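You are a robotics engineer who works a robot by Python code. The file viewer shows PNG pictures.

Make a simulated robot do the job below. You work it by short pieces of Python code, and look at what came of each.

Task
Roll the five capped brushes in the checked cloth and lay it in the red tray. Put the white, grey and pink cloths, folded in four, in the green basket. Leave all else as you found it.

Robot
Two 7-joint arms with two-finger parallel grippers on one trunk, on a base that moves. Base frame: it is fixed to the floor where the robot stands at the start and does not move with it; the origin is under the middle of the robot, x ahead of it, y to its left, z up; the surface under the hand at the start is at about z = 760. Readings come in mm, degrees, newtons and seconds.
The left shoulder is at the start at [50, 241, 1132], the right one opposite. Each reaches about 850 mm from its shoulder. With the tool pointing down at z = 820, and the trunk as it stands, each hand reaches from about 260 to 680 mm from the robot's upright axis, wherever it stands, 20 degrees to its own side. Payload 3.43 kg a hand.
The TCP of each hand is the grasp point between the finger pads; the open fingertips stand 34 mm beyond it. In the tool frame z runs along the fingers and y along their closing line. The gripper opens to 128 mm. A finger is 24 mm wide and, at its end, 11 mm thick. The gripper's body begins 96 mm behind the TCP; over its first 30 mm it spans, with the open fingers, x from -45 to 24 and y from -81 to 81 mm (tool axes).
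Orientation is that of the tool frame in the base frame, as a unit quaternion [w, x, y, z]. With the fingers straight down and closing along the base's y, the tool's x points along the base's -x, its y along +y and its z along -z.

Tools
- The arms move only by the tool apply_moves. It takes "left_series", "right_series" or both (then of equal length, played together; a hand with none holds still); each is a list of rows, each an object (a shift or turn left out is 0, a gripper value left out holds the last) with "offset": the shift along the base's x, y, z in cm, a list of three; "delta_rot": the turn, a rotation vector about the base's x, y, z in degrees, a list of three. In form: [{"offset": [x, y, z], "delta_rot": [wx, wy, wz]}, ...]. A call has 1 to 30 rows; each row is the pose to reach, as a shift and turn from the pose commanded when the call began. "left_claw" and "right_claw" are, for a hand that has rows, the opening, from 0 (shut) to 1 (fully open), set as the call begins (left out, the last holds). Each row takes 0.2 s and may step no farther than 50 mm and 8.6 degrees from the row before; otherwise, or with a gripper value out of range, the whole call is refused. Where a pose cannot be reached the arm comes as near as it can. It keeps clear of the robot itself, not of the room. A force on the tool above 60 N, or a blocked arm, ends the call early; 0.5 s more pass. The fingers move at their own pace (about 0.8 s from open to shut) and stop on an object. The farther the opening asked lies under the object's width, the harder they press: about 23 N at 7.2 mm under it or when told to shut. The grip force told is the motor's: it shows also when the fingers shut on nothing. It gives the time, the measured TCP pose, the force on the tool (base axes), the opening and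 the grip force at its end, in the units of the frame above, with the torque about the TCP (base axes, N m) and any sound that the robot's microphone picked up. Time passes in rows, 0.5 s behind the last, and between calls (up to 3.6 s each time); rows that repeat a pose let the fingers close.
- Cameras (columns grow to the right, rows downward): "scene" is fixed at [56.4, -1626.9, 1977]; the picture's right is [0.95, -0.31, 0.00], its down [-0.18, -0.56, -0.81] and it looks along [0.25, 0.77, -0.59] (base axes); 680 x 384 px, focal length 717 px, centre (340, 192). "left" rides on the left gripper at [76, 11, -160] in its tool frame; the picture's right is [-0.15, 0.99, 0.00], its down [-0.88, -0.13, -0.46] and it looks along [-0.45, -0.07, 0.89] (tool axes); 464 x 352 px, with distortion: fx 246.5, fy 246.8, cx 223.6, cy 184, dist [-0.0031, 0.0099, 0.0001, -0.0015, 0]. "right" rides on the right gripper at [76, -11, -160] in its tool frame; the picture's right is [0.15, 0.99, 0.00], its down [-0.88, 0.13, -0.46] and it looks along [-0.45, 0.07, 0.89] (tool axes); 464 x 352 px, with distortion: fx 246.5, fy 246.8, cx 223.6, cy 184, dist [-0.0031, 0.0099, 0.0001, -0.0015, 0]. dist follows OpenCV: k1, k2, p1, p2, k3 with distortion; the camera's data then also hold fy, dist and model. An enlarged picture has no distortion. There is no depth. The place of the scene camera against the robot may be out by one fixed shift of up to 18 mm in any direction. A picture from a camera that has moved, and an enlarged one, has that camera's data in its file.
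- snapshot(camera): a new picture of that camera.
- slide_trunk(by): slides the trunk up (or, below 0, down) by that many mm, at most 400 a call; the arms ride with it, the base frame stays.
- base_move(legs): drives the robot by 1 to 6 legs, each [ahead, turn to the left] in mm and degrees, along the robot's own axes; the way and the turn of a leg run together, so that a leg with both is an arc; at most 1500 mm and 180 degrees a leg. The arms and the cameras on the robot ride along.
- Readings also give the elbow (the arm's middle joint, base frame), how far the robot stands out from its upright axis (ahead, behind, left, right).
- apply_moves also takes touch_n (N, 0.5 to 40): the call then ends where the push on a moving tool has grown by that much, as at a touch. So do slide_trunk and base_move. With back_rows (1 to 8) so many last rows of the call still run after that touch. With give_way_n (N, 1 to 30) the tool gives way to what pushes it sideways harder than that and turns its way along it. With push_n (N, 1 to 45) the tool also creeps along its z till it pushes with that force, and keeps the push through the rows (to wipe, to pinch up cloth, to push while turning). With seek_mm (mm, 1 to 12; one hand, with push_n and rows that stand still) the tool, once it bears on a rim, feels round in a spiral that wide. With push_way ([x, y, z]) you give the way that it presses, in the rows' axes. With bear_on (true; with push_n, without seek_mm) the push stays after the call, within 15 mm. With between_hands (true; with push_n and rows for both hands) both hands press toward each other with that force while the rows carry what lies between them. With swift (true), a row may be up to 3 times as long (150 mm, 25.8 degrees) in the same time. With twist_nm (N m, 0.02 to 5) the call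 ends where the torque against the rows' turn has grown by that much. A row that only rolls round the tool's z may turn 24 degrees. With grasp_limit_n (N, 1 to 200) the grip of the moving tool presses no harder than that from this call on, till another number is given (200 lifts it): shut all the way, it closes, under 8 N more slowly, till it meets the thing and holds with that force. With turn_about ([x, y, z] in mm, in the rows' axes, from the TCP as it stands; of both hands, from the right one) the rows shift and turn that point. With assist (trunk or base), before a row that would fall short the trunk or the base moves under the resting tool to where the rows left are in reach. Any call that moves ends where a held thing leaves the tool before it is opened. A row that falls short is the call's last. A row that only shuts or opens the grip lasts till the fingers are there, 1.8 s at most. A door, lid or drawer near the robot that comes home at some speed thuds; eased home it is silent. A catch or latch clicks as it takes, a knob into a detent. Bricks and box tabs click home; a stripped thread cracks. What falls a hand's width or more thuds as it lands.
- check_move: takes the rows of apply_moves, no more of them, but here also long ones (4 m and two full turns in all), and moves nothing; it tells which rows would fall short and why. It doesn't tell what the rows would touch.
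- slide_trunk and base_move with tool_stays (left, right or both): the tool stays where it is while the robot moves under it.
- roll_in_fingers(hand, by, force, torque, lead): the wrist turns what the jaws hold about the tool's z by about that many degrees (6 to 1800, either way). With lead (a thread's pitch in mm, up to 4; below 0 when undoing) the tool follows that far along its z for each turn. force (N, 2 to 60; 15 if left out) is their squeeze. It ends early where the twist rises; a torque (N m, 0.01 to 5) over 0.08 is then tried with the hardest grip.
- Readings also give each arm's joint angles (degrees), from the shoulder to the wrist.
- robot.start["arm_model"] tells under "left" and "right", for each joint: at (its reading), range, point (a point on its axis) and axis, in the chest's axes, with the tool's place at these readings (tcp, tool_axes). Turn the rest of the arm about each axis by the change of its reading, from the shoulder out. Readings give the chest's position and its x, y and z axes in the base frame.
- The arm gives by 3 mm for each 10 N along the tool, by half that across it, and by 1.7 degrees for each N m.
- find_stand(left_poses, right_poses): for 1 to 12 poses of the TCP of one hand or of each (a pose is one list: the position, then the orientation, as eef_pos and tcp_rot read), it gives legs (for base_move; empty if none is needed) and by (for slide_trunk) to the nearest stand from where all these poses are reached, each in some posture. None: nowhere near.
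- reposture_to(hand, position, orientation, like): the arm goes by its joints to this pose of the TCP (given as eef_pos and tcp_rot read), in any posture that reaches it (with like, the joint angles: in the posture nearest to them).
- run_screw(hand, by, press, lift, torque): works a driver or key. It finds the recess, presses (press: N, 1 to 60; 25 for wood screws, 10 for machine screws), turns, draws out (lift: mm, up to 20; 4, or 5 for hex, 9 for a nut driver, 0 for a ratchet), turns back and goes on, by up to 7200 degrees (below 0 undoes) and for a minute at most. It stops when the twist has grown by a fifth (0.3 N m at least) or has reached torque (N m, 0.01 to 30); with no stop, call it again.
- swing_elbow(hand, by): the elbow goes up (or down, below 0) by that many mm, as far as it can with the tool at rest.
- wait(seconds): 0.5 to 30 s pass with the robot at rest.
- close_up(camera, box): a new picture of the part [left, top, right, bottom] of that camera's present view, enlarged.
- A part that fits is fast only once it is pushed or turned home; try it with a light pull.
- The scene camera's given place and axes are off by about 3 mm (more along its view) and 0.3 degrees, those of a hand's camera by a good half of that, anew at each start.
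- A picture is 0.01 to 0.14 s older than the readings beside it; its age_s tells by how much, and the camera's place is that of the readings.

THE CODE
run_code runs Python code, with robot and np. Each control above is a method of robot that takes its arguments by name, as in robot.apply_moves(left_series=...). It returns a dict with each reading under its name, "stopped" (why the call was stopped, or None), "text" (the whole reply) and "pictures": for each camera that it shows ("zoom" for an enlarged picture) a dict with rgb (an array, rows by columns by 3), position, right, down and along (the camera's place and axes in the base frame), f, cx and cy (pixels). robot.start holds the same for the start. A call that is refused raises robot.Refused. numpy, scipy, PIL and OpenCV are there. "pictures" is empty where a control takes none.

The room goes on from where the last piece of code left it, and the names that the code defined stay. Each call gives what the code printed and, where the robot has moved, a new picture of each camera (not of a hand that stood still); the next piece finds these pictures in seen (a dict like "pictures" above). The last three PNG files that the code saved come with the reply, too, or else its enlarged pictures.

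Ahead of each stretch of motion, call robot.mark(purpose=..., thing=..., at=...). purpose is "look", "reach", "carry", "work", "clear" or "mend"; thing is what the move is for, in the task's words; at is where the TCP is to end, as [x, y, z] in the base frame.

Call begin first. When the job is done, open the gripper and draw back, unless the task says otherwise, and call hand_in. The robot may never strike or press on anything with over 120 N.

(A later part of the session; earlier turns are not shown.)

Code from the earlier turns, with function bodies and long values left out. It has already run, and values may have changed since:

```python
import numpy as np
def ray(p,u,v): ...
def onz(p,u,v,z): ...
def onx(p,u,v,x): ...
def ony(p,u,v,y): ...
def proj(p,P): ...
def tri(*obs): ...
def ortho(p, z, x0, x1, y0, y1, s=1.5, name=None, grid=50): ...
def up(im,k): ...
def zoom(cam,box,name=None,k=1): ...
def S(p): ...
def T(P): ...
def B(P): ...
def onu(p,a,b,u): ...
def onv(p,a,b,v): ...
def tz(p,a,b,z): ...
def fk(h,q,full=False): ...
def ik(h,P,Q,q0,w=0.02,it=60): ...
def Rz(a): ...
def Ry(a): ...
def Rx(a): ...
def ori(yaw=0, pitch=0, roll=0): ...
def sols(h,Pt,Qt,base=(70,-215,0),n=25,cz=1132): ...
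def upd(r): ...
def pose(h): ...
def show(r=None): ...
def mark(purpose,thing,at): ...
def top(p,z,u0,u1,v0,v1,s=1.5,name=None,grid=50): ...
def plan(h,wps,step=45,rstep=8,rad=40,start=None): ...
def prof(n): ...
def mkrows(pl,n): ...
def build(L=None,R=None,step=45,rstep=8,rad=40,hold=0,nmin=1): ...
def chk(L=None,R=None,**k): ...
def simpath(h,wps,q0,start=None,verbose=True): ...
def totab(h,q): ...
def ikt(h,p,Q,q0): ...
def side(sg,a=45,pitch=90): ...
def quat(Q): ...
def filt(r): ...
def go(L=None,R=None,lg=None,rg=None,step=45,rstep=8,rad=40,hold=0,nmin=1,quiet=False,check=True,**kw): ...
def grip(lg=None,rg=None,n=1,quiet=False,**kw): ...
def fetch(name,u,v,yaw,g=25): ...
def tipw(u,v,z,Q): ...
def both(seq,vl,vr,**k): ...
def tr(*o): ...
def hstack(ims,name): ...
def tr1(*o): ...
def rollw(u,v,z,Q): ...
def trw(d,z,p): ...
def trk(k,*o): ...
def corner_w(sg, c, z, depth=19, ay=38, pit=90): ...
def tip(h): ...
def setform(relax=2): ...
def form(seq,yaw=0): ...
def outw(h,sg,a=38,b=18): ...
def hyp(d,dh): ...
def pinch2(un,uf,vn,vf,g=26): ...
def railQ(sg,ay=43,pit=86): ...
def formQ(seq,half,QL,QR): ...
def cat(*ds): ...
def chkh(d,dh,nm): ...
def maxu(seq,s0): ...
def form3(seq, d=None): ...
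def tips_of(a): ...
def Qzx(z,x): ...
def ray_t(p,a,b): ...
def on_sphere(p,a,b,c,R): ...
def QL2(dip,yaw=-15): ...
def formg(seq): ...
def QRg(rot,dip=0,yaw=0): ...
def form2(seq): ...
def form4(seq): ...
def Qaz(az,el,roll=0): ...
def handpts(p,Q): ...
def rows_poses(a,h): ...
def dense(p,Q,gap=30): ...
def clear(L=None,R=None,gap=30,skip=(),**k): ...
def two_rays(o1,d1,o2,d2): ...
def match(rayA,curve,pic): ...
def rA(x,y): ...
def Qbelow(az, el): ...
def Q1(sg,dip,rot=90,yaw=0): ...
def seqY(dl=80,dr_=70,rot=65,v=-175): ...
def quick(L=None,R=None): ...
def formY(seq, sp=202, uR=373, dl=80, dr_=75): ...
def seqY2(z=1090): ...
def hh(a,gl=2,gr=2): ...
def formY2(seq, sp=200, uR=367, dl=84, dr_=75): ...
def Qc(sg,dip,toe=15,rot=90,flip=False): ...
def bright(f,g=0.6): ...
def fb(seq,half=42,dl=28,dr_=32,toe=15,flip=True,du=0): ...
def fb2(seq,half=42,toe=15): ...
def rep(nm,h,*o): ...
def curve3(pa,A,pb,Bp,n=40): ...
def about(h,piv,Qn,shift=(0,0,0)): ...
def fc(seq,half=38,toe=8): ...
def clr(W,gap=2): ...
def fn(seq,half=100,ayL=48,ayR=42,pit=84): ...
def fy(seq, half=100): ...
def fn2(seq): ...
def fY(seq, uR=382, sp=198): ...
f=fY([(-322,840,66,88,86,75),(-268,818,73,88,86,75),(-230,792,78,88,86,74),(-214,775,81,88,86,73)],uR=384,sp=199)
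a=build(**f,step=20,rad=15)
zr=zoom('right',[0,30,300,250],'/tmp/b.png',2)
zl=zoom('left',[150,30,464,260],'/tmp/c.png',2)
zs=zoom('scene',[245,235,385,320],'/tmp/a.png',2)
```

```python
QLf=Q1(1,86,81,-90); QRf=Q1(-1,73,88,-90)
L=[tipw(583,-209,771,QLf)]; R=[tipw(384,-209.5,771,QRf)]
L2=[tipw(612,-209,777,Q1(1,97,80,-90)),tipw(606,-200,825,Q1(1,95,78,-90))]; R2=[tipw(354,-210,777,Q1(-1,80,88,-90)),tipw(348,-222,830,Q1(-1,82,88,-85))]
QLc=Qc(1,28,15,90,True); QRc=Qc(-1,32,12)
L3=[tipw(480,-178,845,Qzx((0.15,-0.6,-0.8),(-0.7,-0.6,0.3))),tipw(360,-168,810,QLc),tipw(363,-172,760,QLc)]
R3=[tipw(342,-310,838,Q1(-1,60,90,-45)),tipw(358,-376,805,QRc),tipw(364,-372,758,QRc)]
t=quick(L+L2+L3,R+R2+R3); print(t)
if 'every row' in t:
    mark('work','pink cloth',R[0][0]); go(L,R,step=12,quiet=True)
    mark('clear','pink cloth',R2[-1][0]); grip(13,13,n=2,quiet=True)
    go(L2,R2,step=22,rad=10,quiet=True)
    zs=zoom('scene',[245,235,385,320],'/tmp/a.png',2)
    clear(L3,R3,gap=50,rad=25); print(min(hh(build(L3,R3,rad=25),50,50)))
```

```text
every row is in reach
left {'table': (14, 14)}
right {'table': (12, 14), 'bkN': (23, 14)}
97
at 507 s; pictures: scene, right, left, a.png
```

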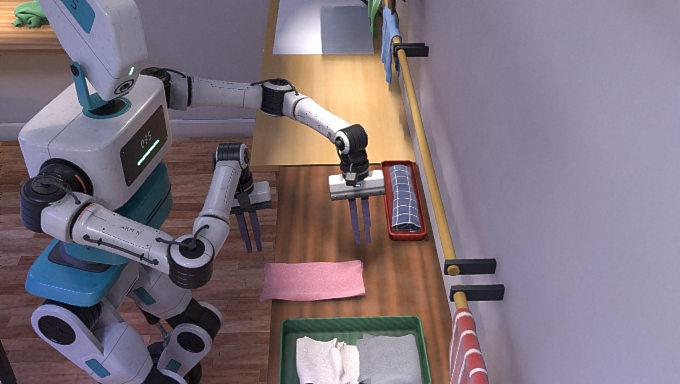

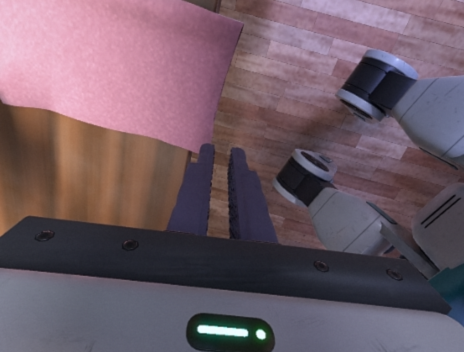

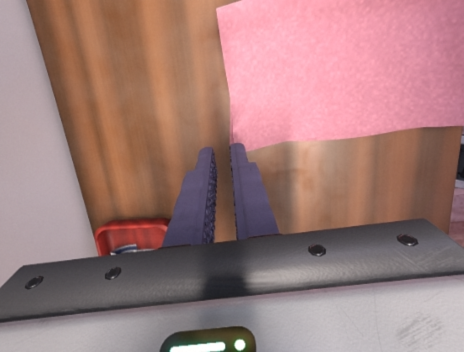

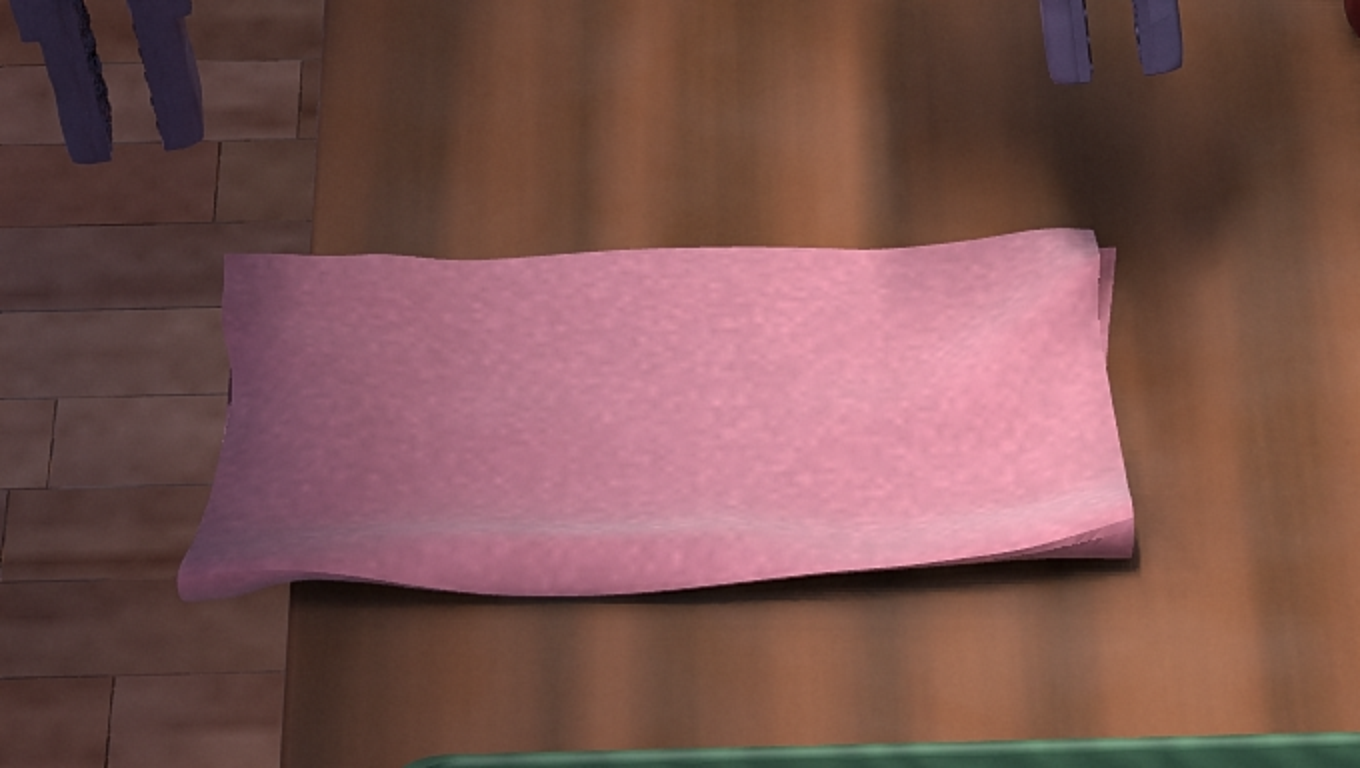

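```python
zs0=zs
mark('reach','pink cloth',L3[-1][0])
go(L3,R3,lg=46,rg=50,rad=25)
zl=zoom('left',[150,70,300,205],'/tmp/a.png',2); bright('/tmp/a.png',0.8)
zr=zoom('right',[150,80,300,205],'/tmp/b.png',2); bright('/tmp/b.png',0.8)
```

```text
t 510.7 stopped: None
left [ 355.5 -143.1  775.6] z [0.23, -0.85, -0.47] x [-0.97, -0.26, 0.0] gap 46.0 grip 0.1 F [ 0.2 -0.8  1.5] q [23, 72, -72, 126, -143, 4, -81]
right [ 358.  -399.6  775.9] z [0.18, 0.83, -0.53] x [0.98, -0.21, 0.01] gap 49.8 grip 0.0 F [2.  3.4 0.7] q [46, 54, -71, 93, -54, 52, 4]
at 511 s; pictures: scene, right, left, a.png, b.png
```

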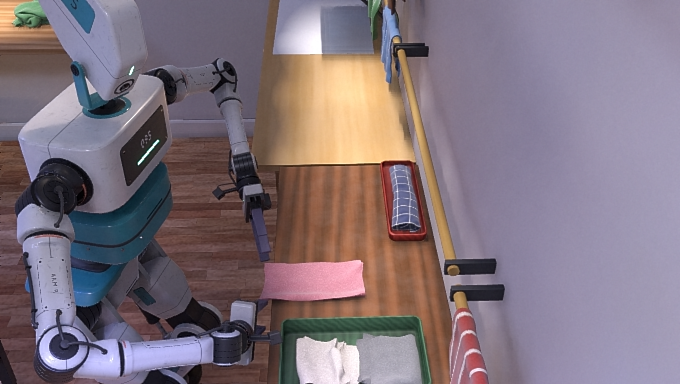

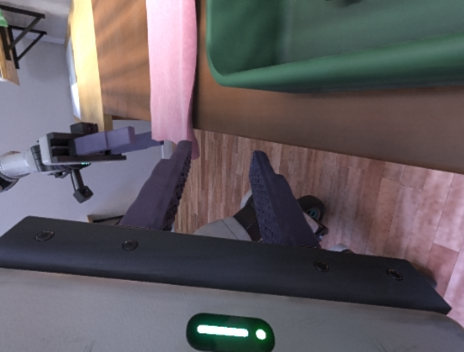

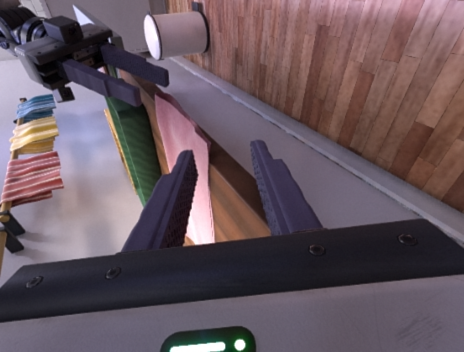

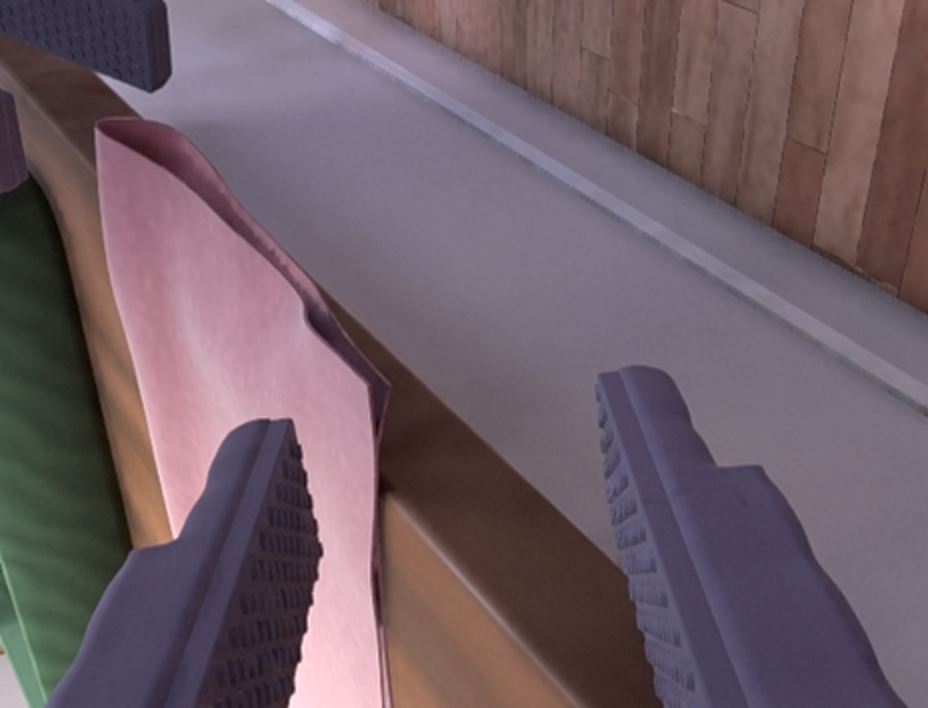

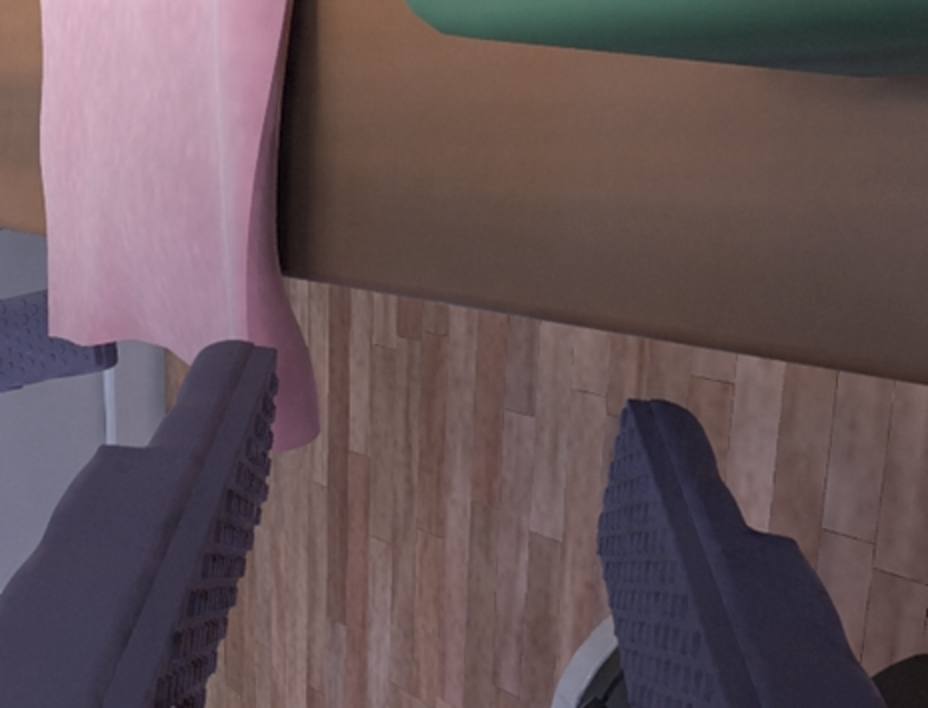

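```python
print('top',tr((zl,367,386),(S(zs0),224,254)),tr((zl,367,386),(zr,50,336)))
print('low',[np.round(onv(zl,391/2,385/2,v),1) for v in(-202,-206,-210)])
print('loop top',tr((zl,96,125),(S(zs0),179,575)),'loop bottom',tr((zl,150,120),(S(zs0),190,600)),tr((zl,150,120),(zr,318,432)))
print('edge',tz(zl,400/2,505/2,760),tz(zr,290/2,275/2,760),tz(zr,600/2,331/2,760))
```

```text
top (array([ 360.5, -198.2,  761.7]), [0.2, 0.2]) (array([ 360.3, -195.5,  763.6]), [1.4, 1.4])
low [array([ 364.4, -202. ,  755.4]), array([ 367.1, -206. ,  753.5]), array([ 369.7, -210. ,  751.6])]
loop top (array([ 355.7, -330.8,  767.6]), [0.2, 0.2]) loop bottom (array([ 357. , -328.1,  755.4]), [0.5, 0.5]) (array([ 357.1, -323.8,  756.7]), [2.2, 2.2])
edge [ 382.4 -191.5  760. ] [ 385.9 -317.8  760. ] [ 386.  -403.5  760. ]
at 511 s; pictures: none, as the robot has not moved
```

```python
L=[tipw(372,-226,760,QLc),tipw(372,-226,772,QLc)]; R=[tipw(371,-304,760,QRc),tipw(371,-304,773,QRc)]
clear(L,None,gap=46,step=5,rad=2); clear(None,R,gap=50,step=5,rad=2); a=build(L,R,step=14,rad=2); print(hh(a,46,50),robot.check_move(**a)['text'][:200]); print(clr(L[-1:],2.3),clr(R[-1:],2.3))
mark('reach','pink cloth',L[-1][0])
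go(L,R,step=14,rad=2,quiet=True)
zl=zoom('left',[150,70,300,205],'/tmp/c.png',2); bright('/tmp/c.png',0.8)
grip(0,0,n=4)
zl=zoom('left',[160,80,290,205],'/tmp/a.png',2); bright('/tmp/a.png',0.8)
zr=zoom('right',[160,80,290,195],'/tmp/b.png',2); bright('/tmp/b.png',0.8)
```

```text
left {'table': (5, 15)}
right {'table': (5, 15), 'bkN': (23, 1), 'bkL': (44, 15)}
[146, 121, 96, 71, 46, 38, 38] every row is in reach
{'table': (2, 0)} {'table': (4, 0), 'bkL': (45, 0), 'bkN': (39, 0)}
t 514.1 stopped: None
left [ 364.2 -197.   788.7] z [0.23, -0.85, -0.47] x [-0.97, -0.26, 0.0] gap 2.3 grip 23.1 F [ 0.4 -0.7 -0.3] q [23, 62, -66, 126, -144, 16, -80]
right [ 365.  -332.9  790.8] z [0.18, 0.83, -0.53] x [0.98, -0.21, -0.0] gap 2.3 grip 23.1 F [ 1.7  2.4 -1.1] q [50, 49, -75, 99, -62, 45, 16]
at 514 s; pictures: scene, right, left, c.png, a.png, b.png
```

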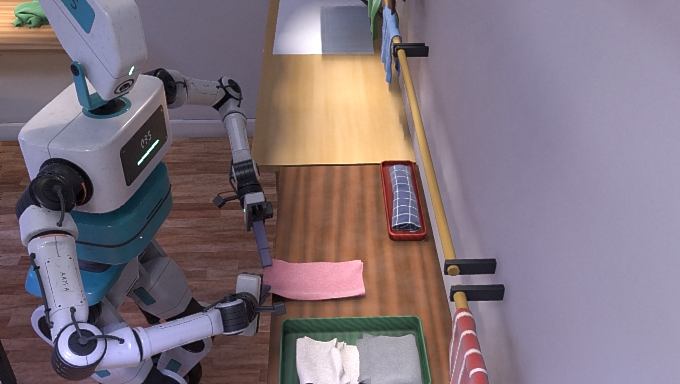

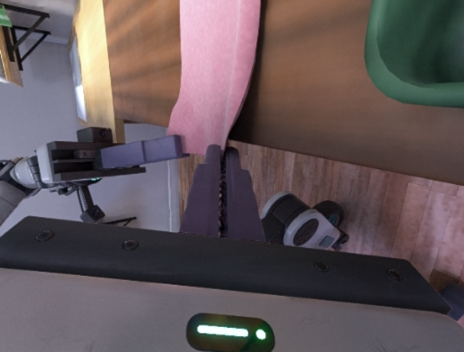

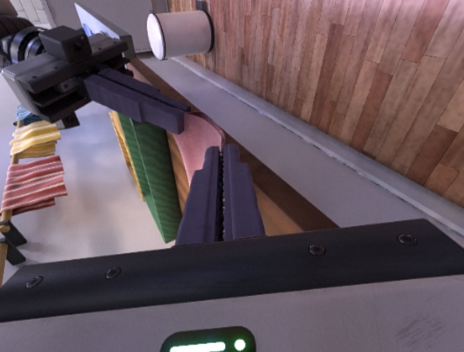

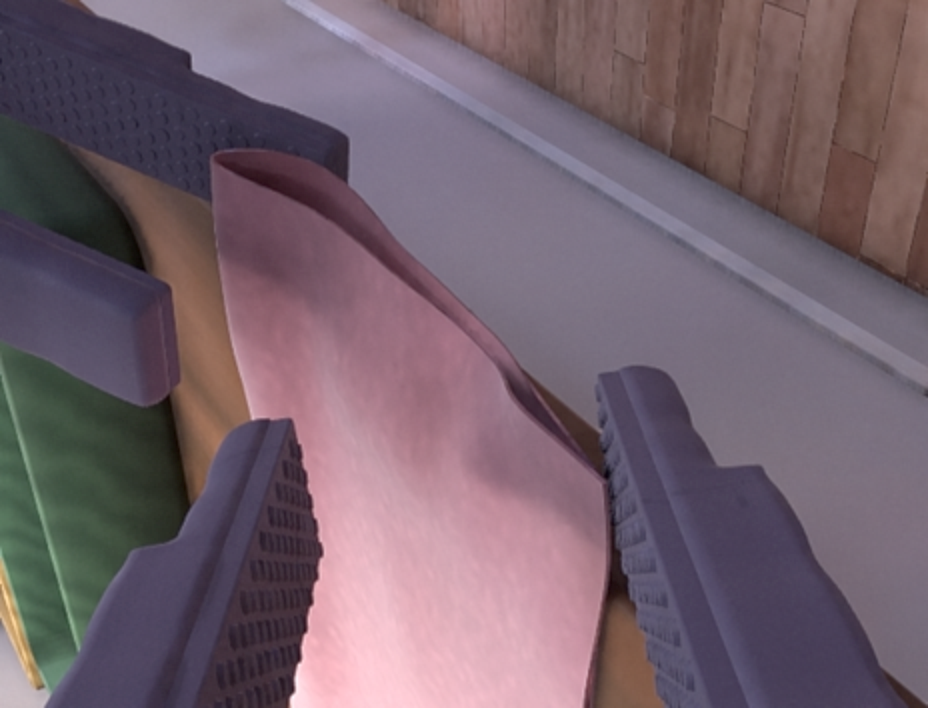

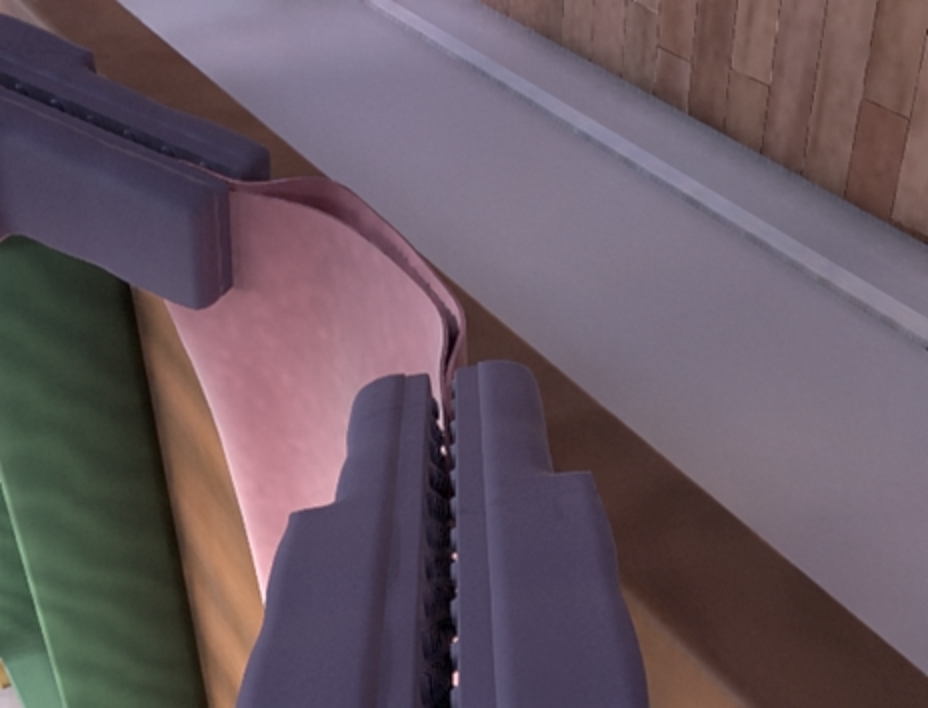

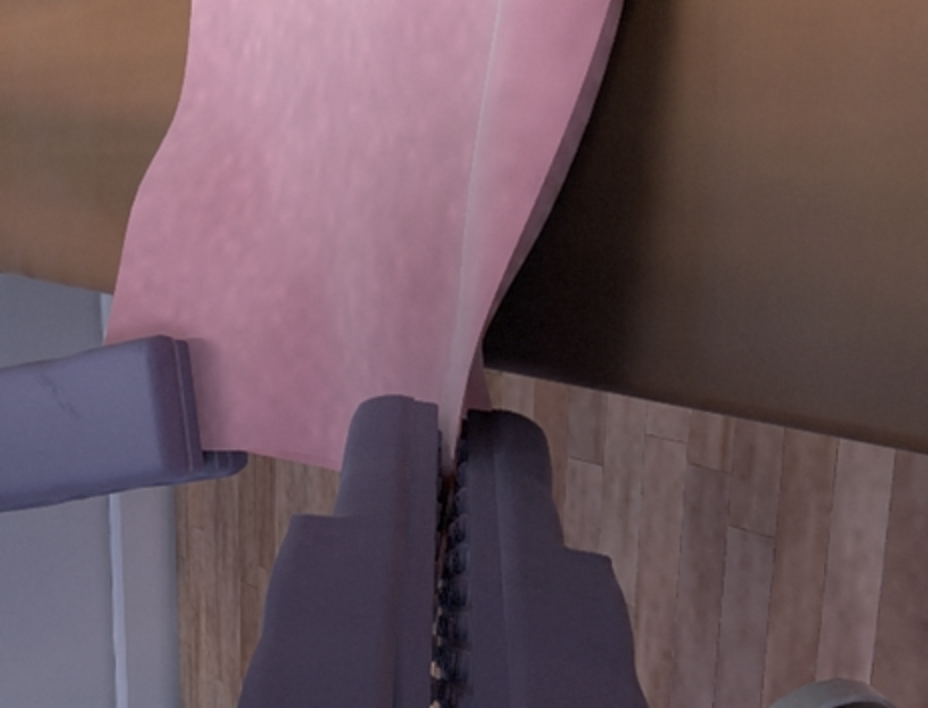

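```python
def fb3(seq,half=42):
    return dict(L=[tipw(u,v+half,z,Qc(1,dl,15,rot,True)) for u,v,z,rot,dl,dr_ in seq],R=[tipw(u-1,v-half,z,Qc(-1,dr_,12,rot)) for u,v,z,rot,dl,dr_ in seq])
f=fb3([(378,-268,815,95,28,32),(392,-282,900,115,28,32),(378,-296,990,135,28,32),(338,-298,1016,140,28,32)])
a=build(**f,step=24,rstep=5); print(len(a['left_series']),robot.check_move(**a)['text'][:300])
mark('work','pink cloth',f['R'][-1][0])
go(**f,step=24,rstep=5,hold=2)
zs=zoom('scene',[235,250,305,315],'/tmp/c.png',2); bright('/tmp/c.png',0.8)
```

```text
14 every row is in reach
t 517.5 stopped: None
left [ 345.4 -226.9 1031.6] z [-0.21, -0.85, -0.48] x [-0.62, -0.26, 0.74] gap 2.3 grip 23.2 F [ 0.2 -0.3  0.5] q [67, 60, -59, 127, -64, 50, -65]
right [ 346.7 -368.4 1032.8] z [-0.29, 0.83, -0.48] x [0.63, -0.21, -0.75] gap 2.3 grip 22.7 F [ 4.5  0.5 -3.3] q [82, 44, -75, 87, -35, 89, 70]
at 518 s; pictures: scene, right, left, c.png
```

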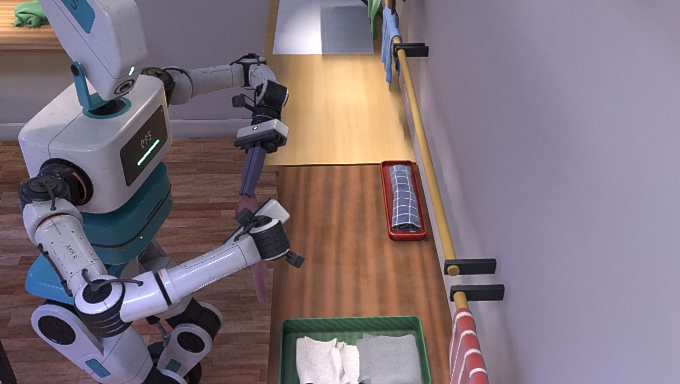

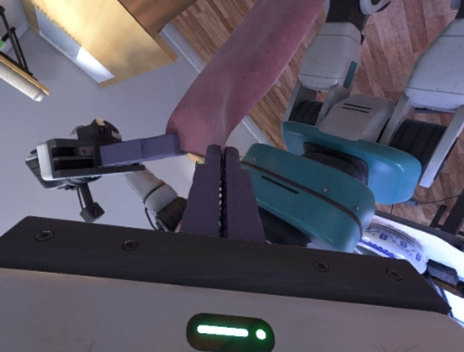

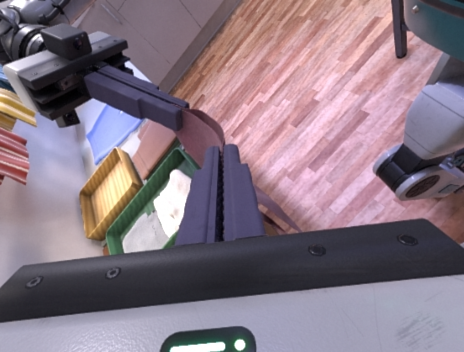

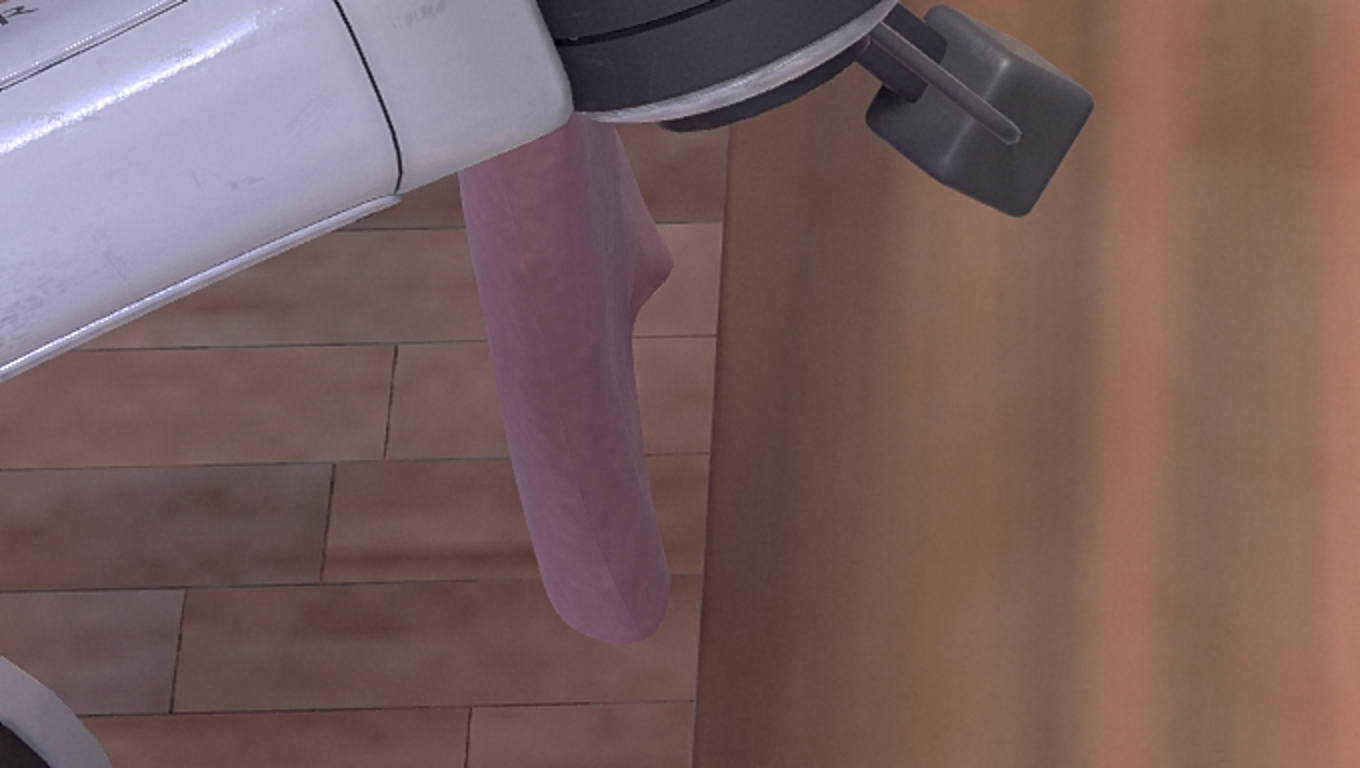

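```python
vc=-298
f=fb3([(329,vc,1002,140,28,32),(333,vc,944,136,28,32),(400,vc,934,128,28,32),(448,vc,896,118,30,34),(498,vc,857,110,32,38)])
a=build(**f,step=22,rstep=5,rad=20); print(len(a['left_series']),robot.check_move(**a)['text'][:300])
go(**f,step=22,rstep=5,rad=20)
zl=zoom('left',[240,0,440,130],'/tmp/a.png',2); bright('/tmp/a.png',0.8)
zs=zoom('scene',[245,262,315,325],'/tmp/c.png',2); bright('/tmp/c.png',0.8)
```

```text
13 every row is in reach
t 522.3 stopped: None
left [ 497.2 -228.2  876.3] z [0.03, -0.82, -0.57] x [-0.91, -0.26, 0.33] gap 2.3 grip 23.4 F [ 1.  -0.3  1.1] q [56, 51, -66, 101, -78, 44, -107]
right [ 499.4 -366.2  877.9] z [-0.06, 0.77, -0.63] x [0.92, -0.21, -0.33] gap 2.3 grip 22.8 F [1.3 2.8 0.3] q [75, 23, -77, 51, -55, 82, 28]
at 523 s; pictures: scene, right, left, a.png, c.png
```

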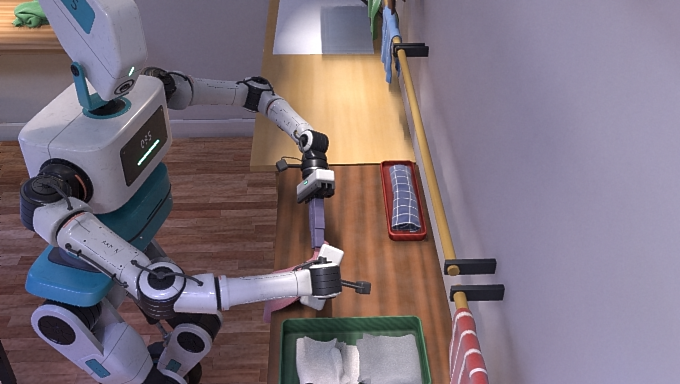

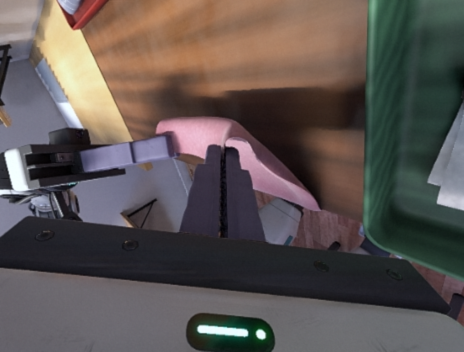

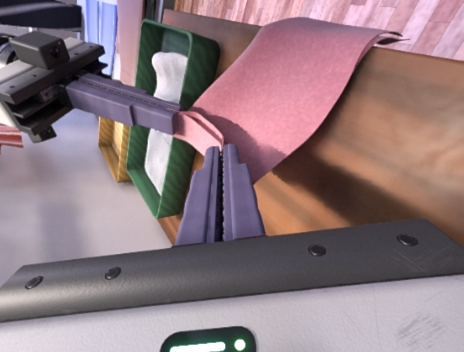

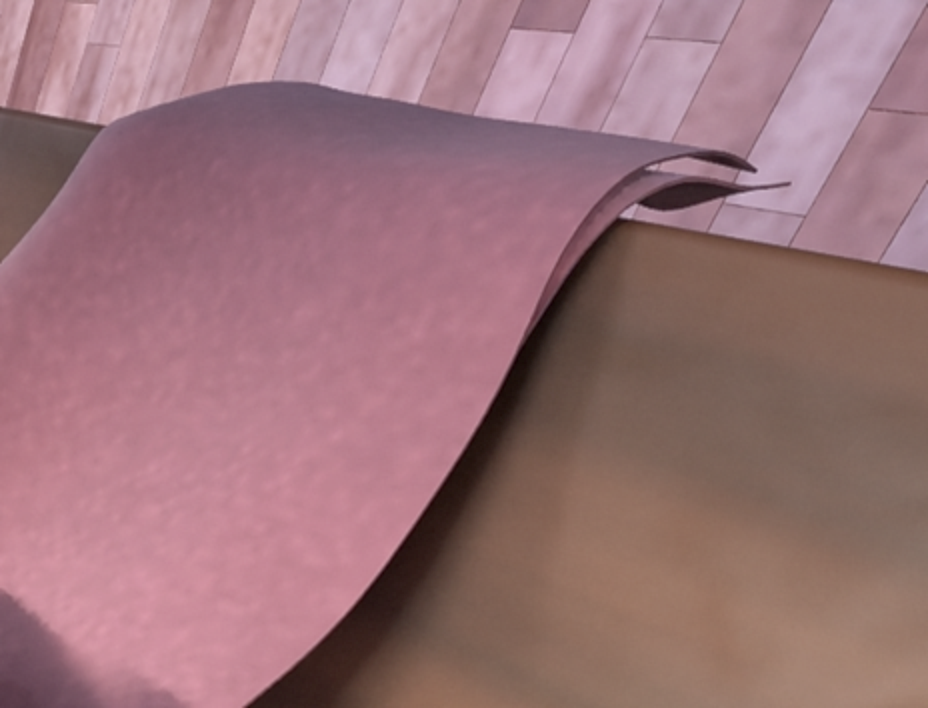

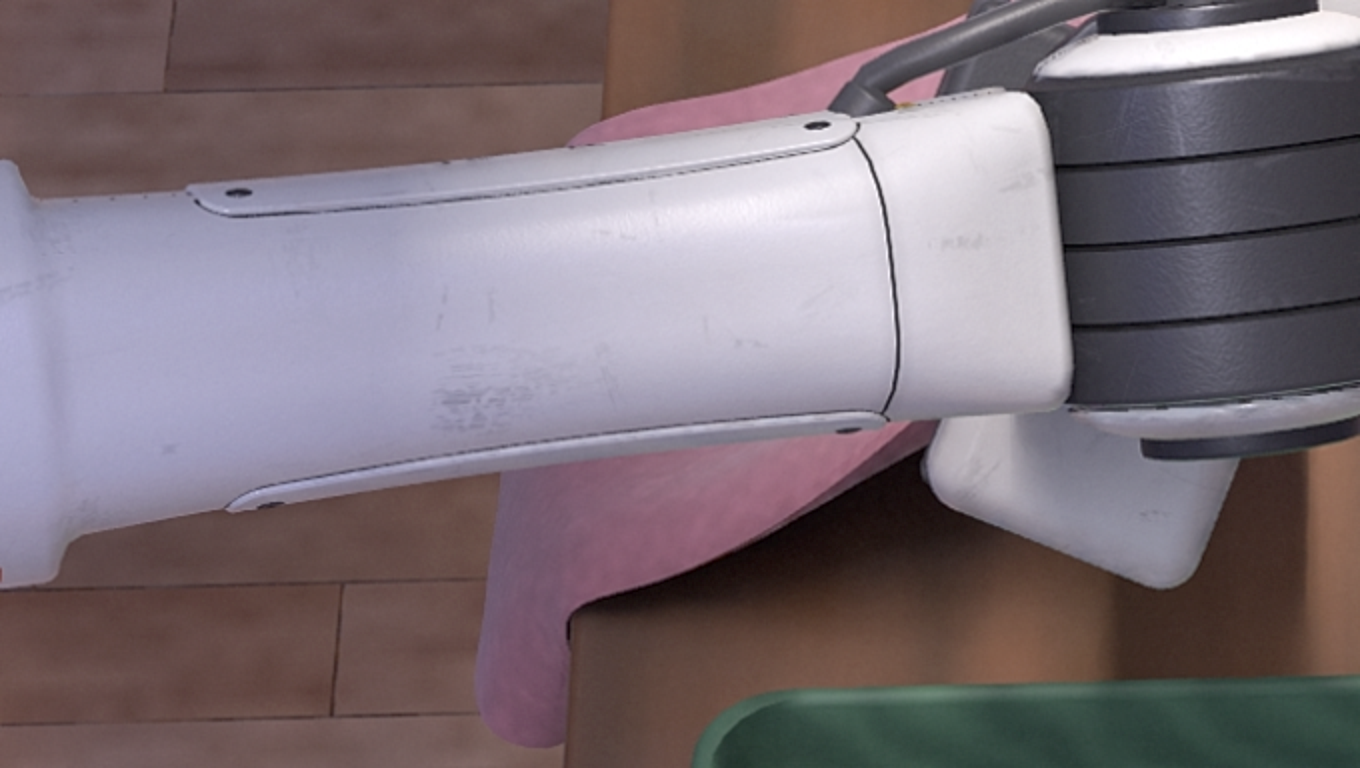

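```python
f=fb3([(508,vc,853,108,32,38)])
go(**f,step=4,hold=2)
zl=zoom('left',[240,0,440,130],'/tmp/a.png',2); bright('/tmp/a.png',0.8)
zs=zoom('scene',[245,262,315,325],'/tmp/c.png',2); bright('/tmp/c.png',0.8)
```

```text
t 523.9 stopped: None
left [ 506.9 -227.8  873.2] z [0.04, -0.82, -0.57] x [-0.92, -0.26, 0.3] gap 2.3 grip 23.6 F [-0.8 -0.9  1.6] q [56, 50, -66, 99, -78, 44, -110]
right [ 507.9 -366.1  874.8] z [-0.04, 0.77, -0.64] x [0.93, -0.2, -0.3] gap 2.3 grip 22.8 F [ 0.1  3.3 -0.8] q [75, 21, -76, 49, -55, 82, 25]
at 524 s; pictures: scene, right, left, a.png, c.png
```

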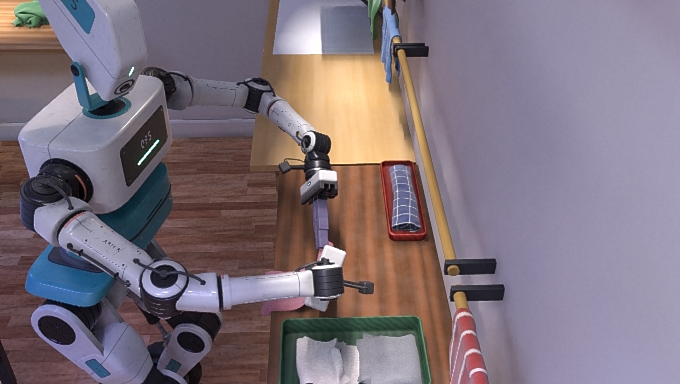

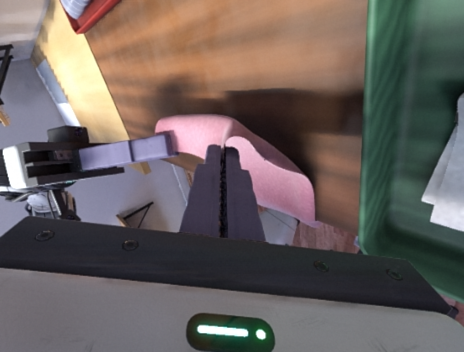

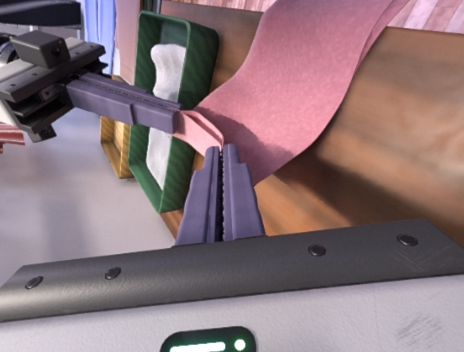

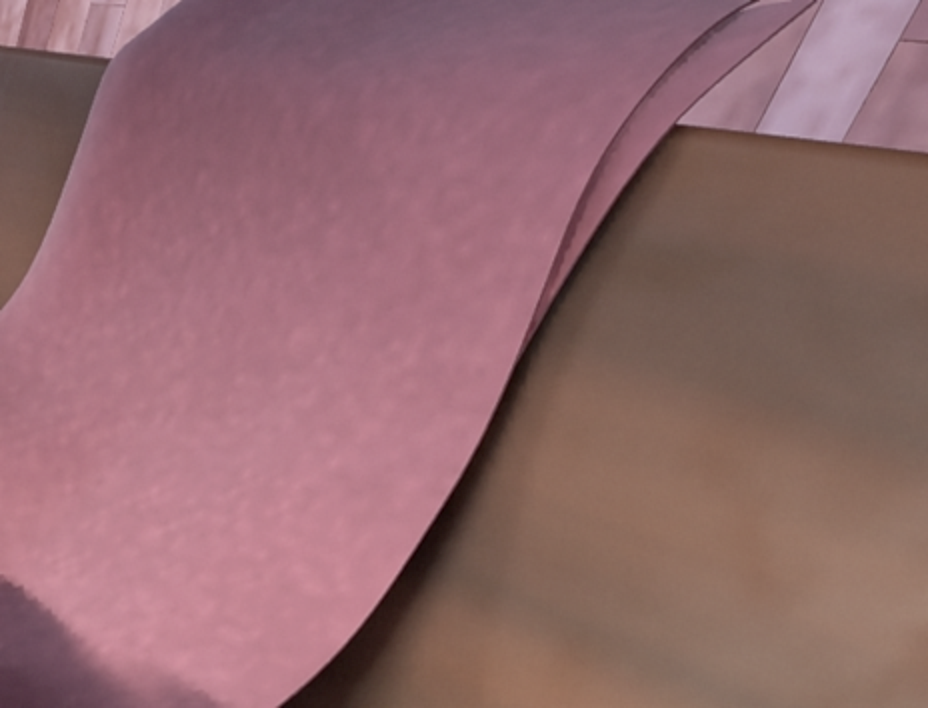

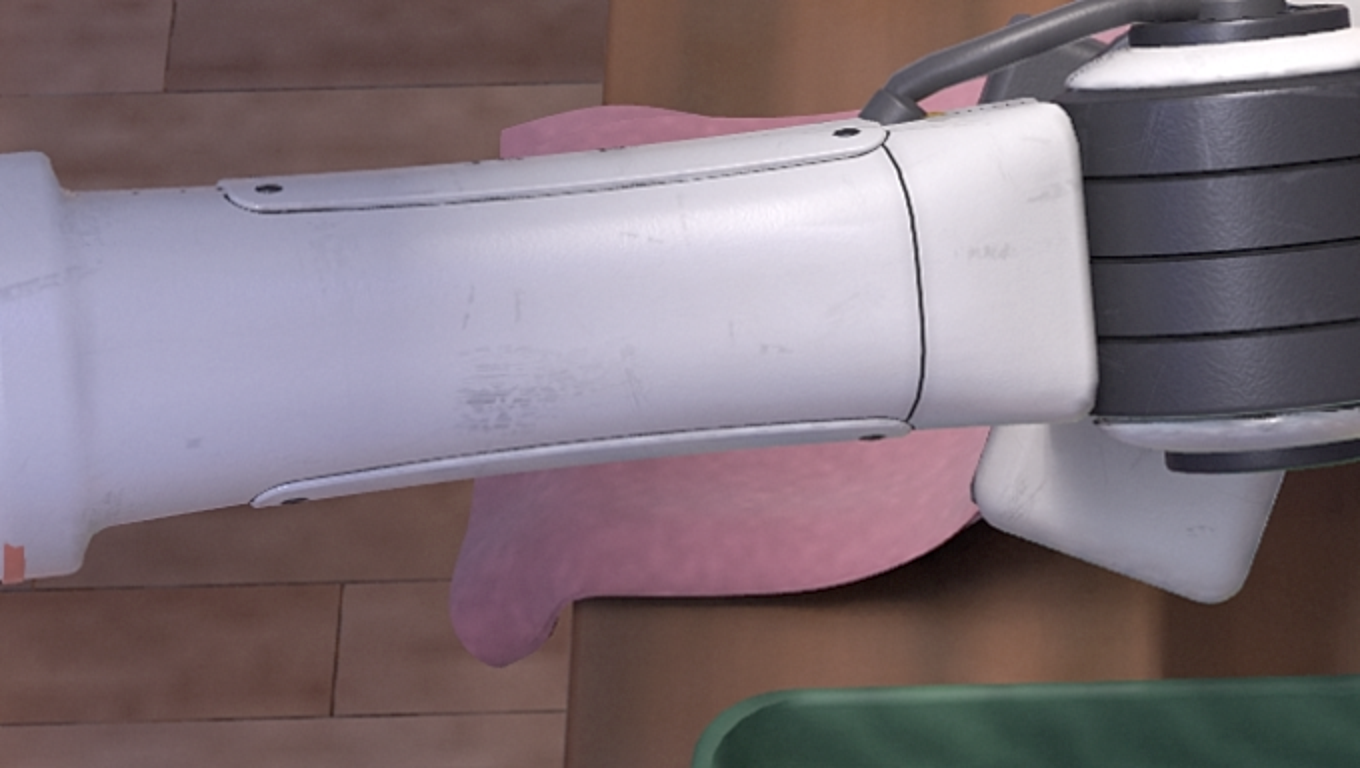

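```python
f=fb3([(514,vc,853,106,32,38)]); go(**f,step=4,quiet=True)
zs0=zoom('scene',[245,262,315,325],'/tmp/b.png',2); bright('/tmp/b.png',0.8)
f=fb3([(470,vc,853,100,32,38),(425,vc,832,94,32,38),(405,vc,812,91,32,38)])
go(**f,step=16)
zl=zoom('left',[150,20,340,200],'/tmp/a.png',2); bright('/tmp/a.png',0.8)
zs=zoom('scene',[245,250,345,325],'/tmp/c.png',2); bright('/tmp/c.png',0.8)
```

```text
t 527.6 stopped: None
left [ 397.2 -227.7  830.4] z [0.21, -0.82, -0.53] x [-0.97, -0.26, 0.02] gap 2.3 grip 22.7 F [ 1.2 -0.8  0.7] q [39, 57, -69, 126, -132, 29, -80]
right [ 398.2 -366.3  832.6] z [0.15, 0.78, -0.61] x [0.98, -0.2, -0.01] gap 2.3 grip 23.4 F [ 1.2  2.2 -0.3] q [62, 49, -78, 95, -62, 53, 23]
at 528 s; pictures: scene, right, left, b.png, a.png, c.png
```

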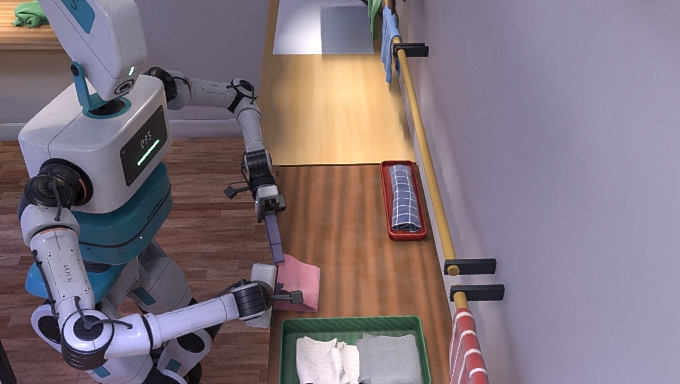

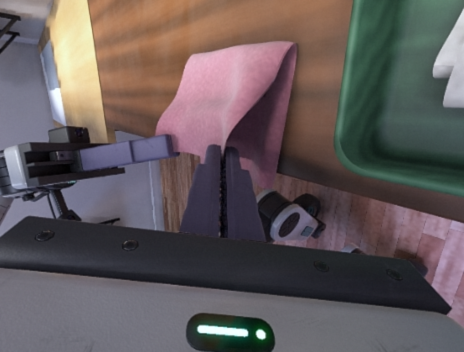

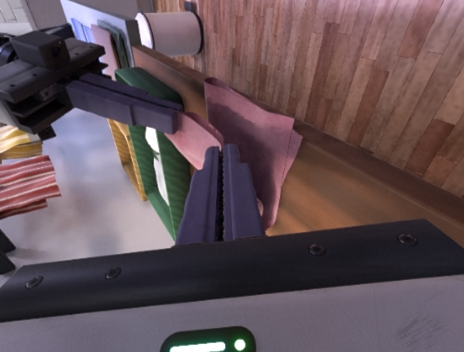

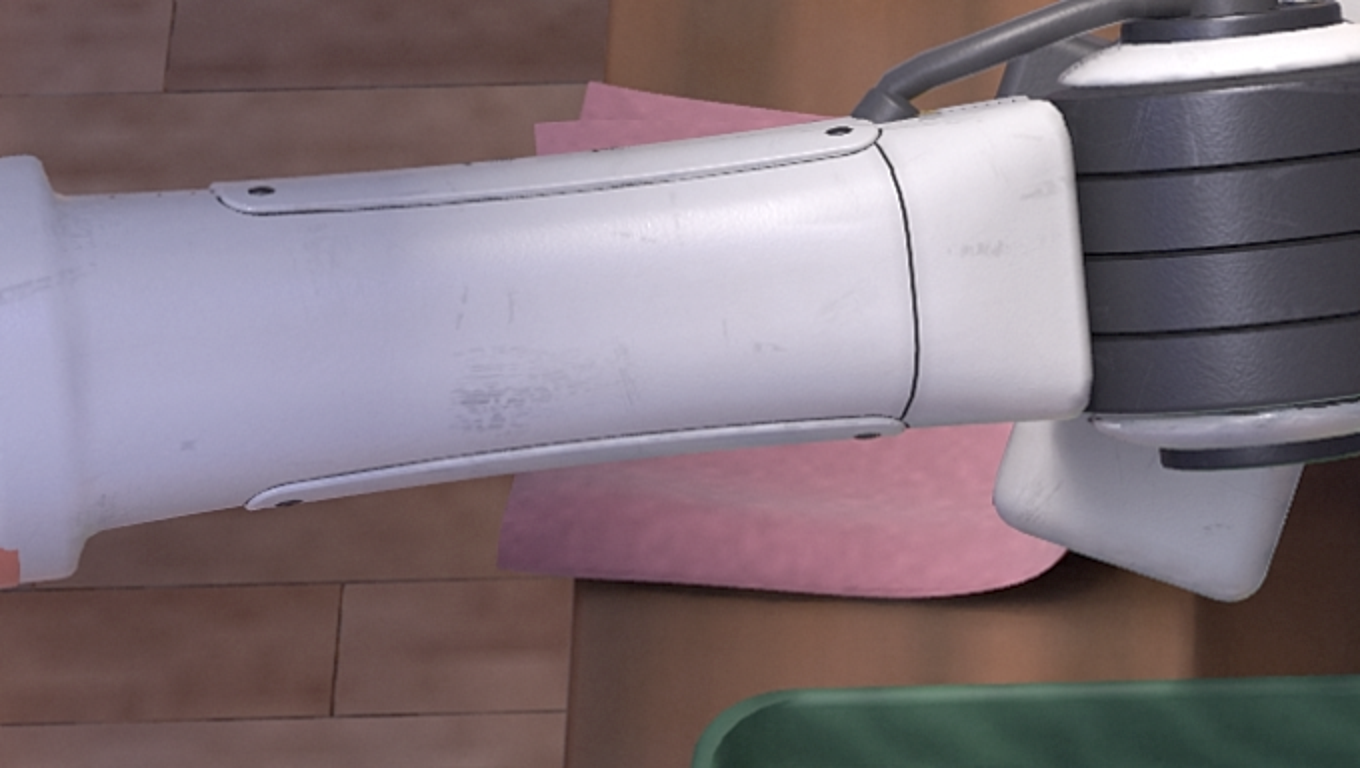

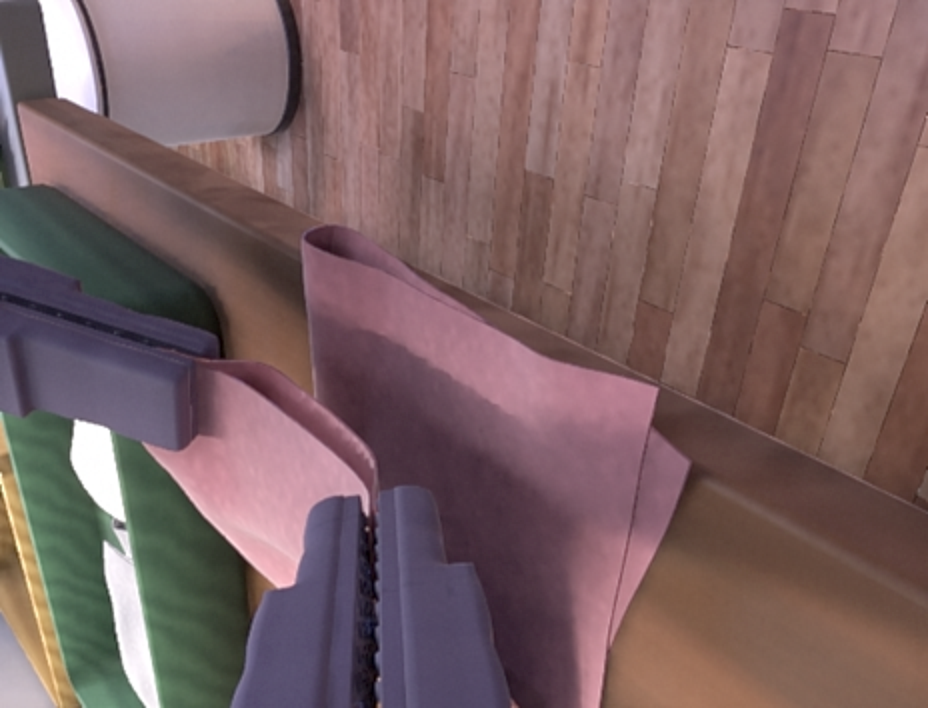

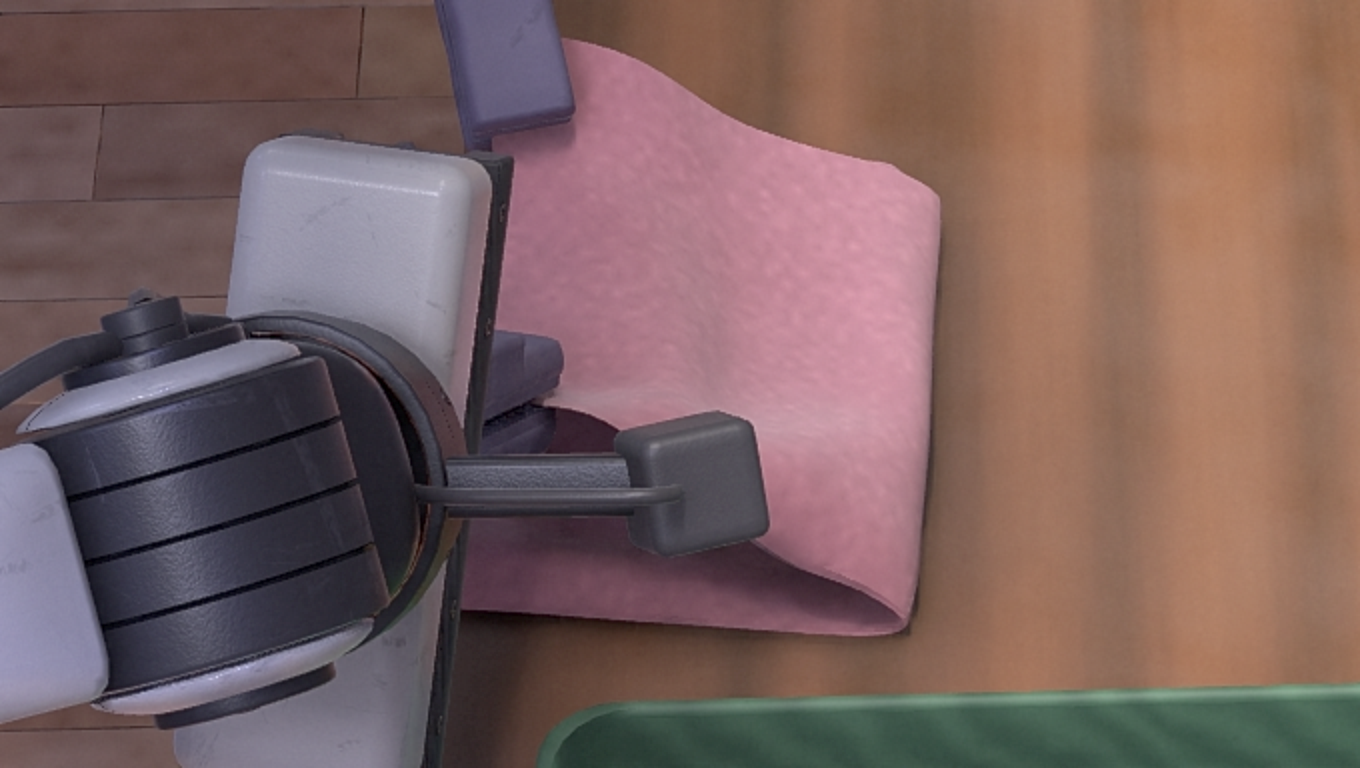

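```python
print([np.round(tz(zl,a/2,b/2,z),1).tolist() for a,b,z in((691,463,761),(658,388,764),(545,358,763),(305,240,770),(345,227,760))])
f=fb3([(385,vc,795,90,31,36),(367,vc,782,90,30,34)])
clear(**f,gap=2,step=8)
go(**f,step=10)
zl=zoom('left',[150,50,320,200],'/tmp/a.png',2); bright('/tmp/a.png',0.8)
zs=zoom('scene',[245,250,345,325],'/tmp/c.png',2); bright('/tmp/c.png',0.8)
zr=zoom('right',[150,10,310,200],'/tmp/b.png',2); bright('/tmp/b.png',0.8)
```

```text
[[382.6, -220.0, 761.0], [369.7, -229.3, 764.0], [375.6, -262.9, 763.0], [372.9, -357.1, 770.0], [369.7, -351.9, 760.0]]
left {'table': (14, 8)}
right {'table': (14, 8), 'bkL': (40, 3), 'bkN': (26, 1)}
t 529.3 stopped: None
left [ 359.7 -227.9  798.9] z [0.22, -0.83, -0.51] x [-0.97, -0.26, -0.0] gap 2.3 grip 23.1 F [ 0.6 -1.7  1.1] q [26, 56, -66, 128, -148, 26, -75]
right [ 360.5 -367.4  801.6] z [0.17, 0.81, -0.57] x [0.98, -0.21, 0.0] gap 2.3 grip 23.7 F [ 1.7  1.5 -0.5] q [53, 54, -76, 100, -59, 48, 15]
at 529 s; pictures: scene, right, left, a.png, c.png, b.png
```

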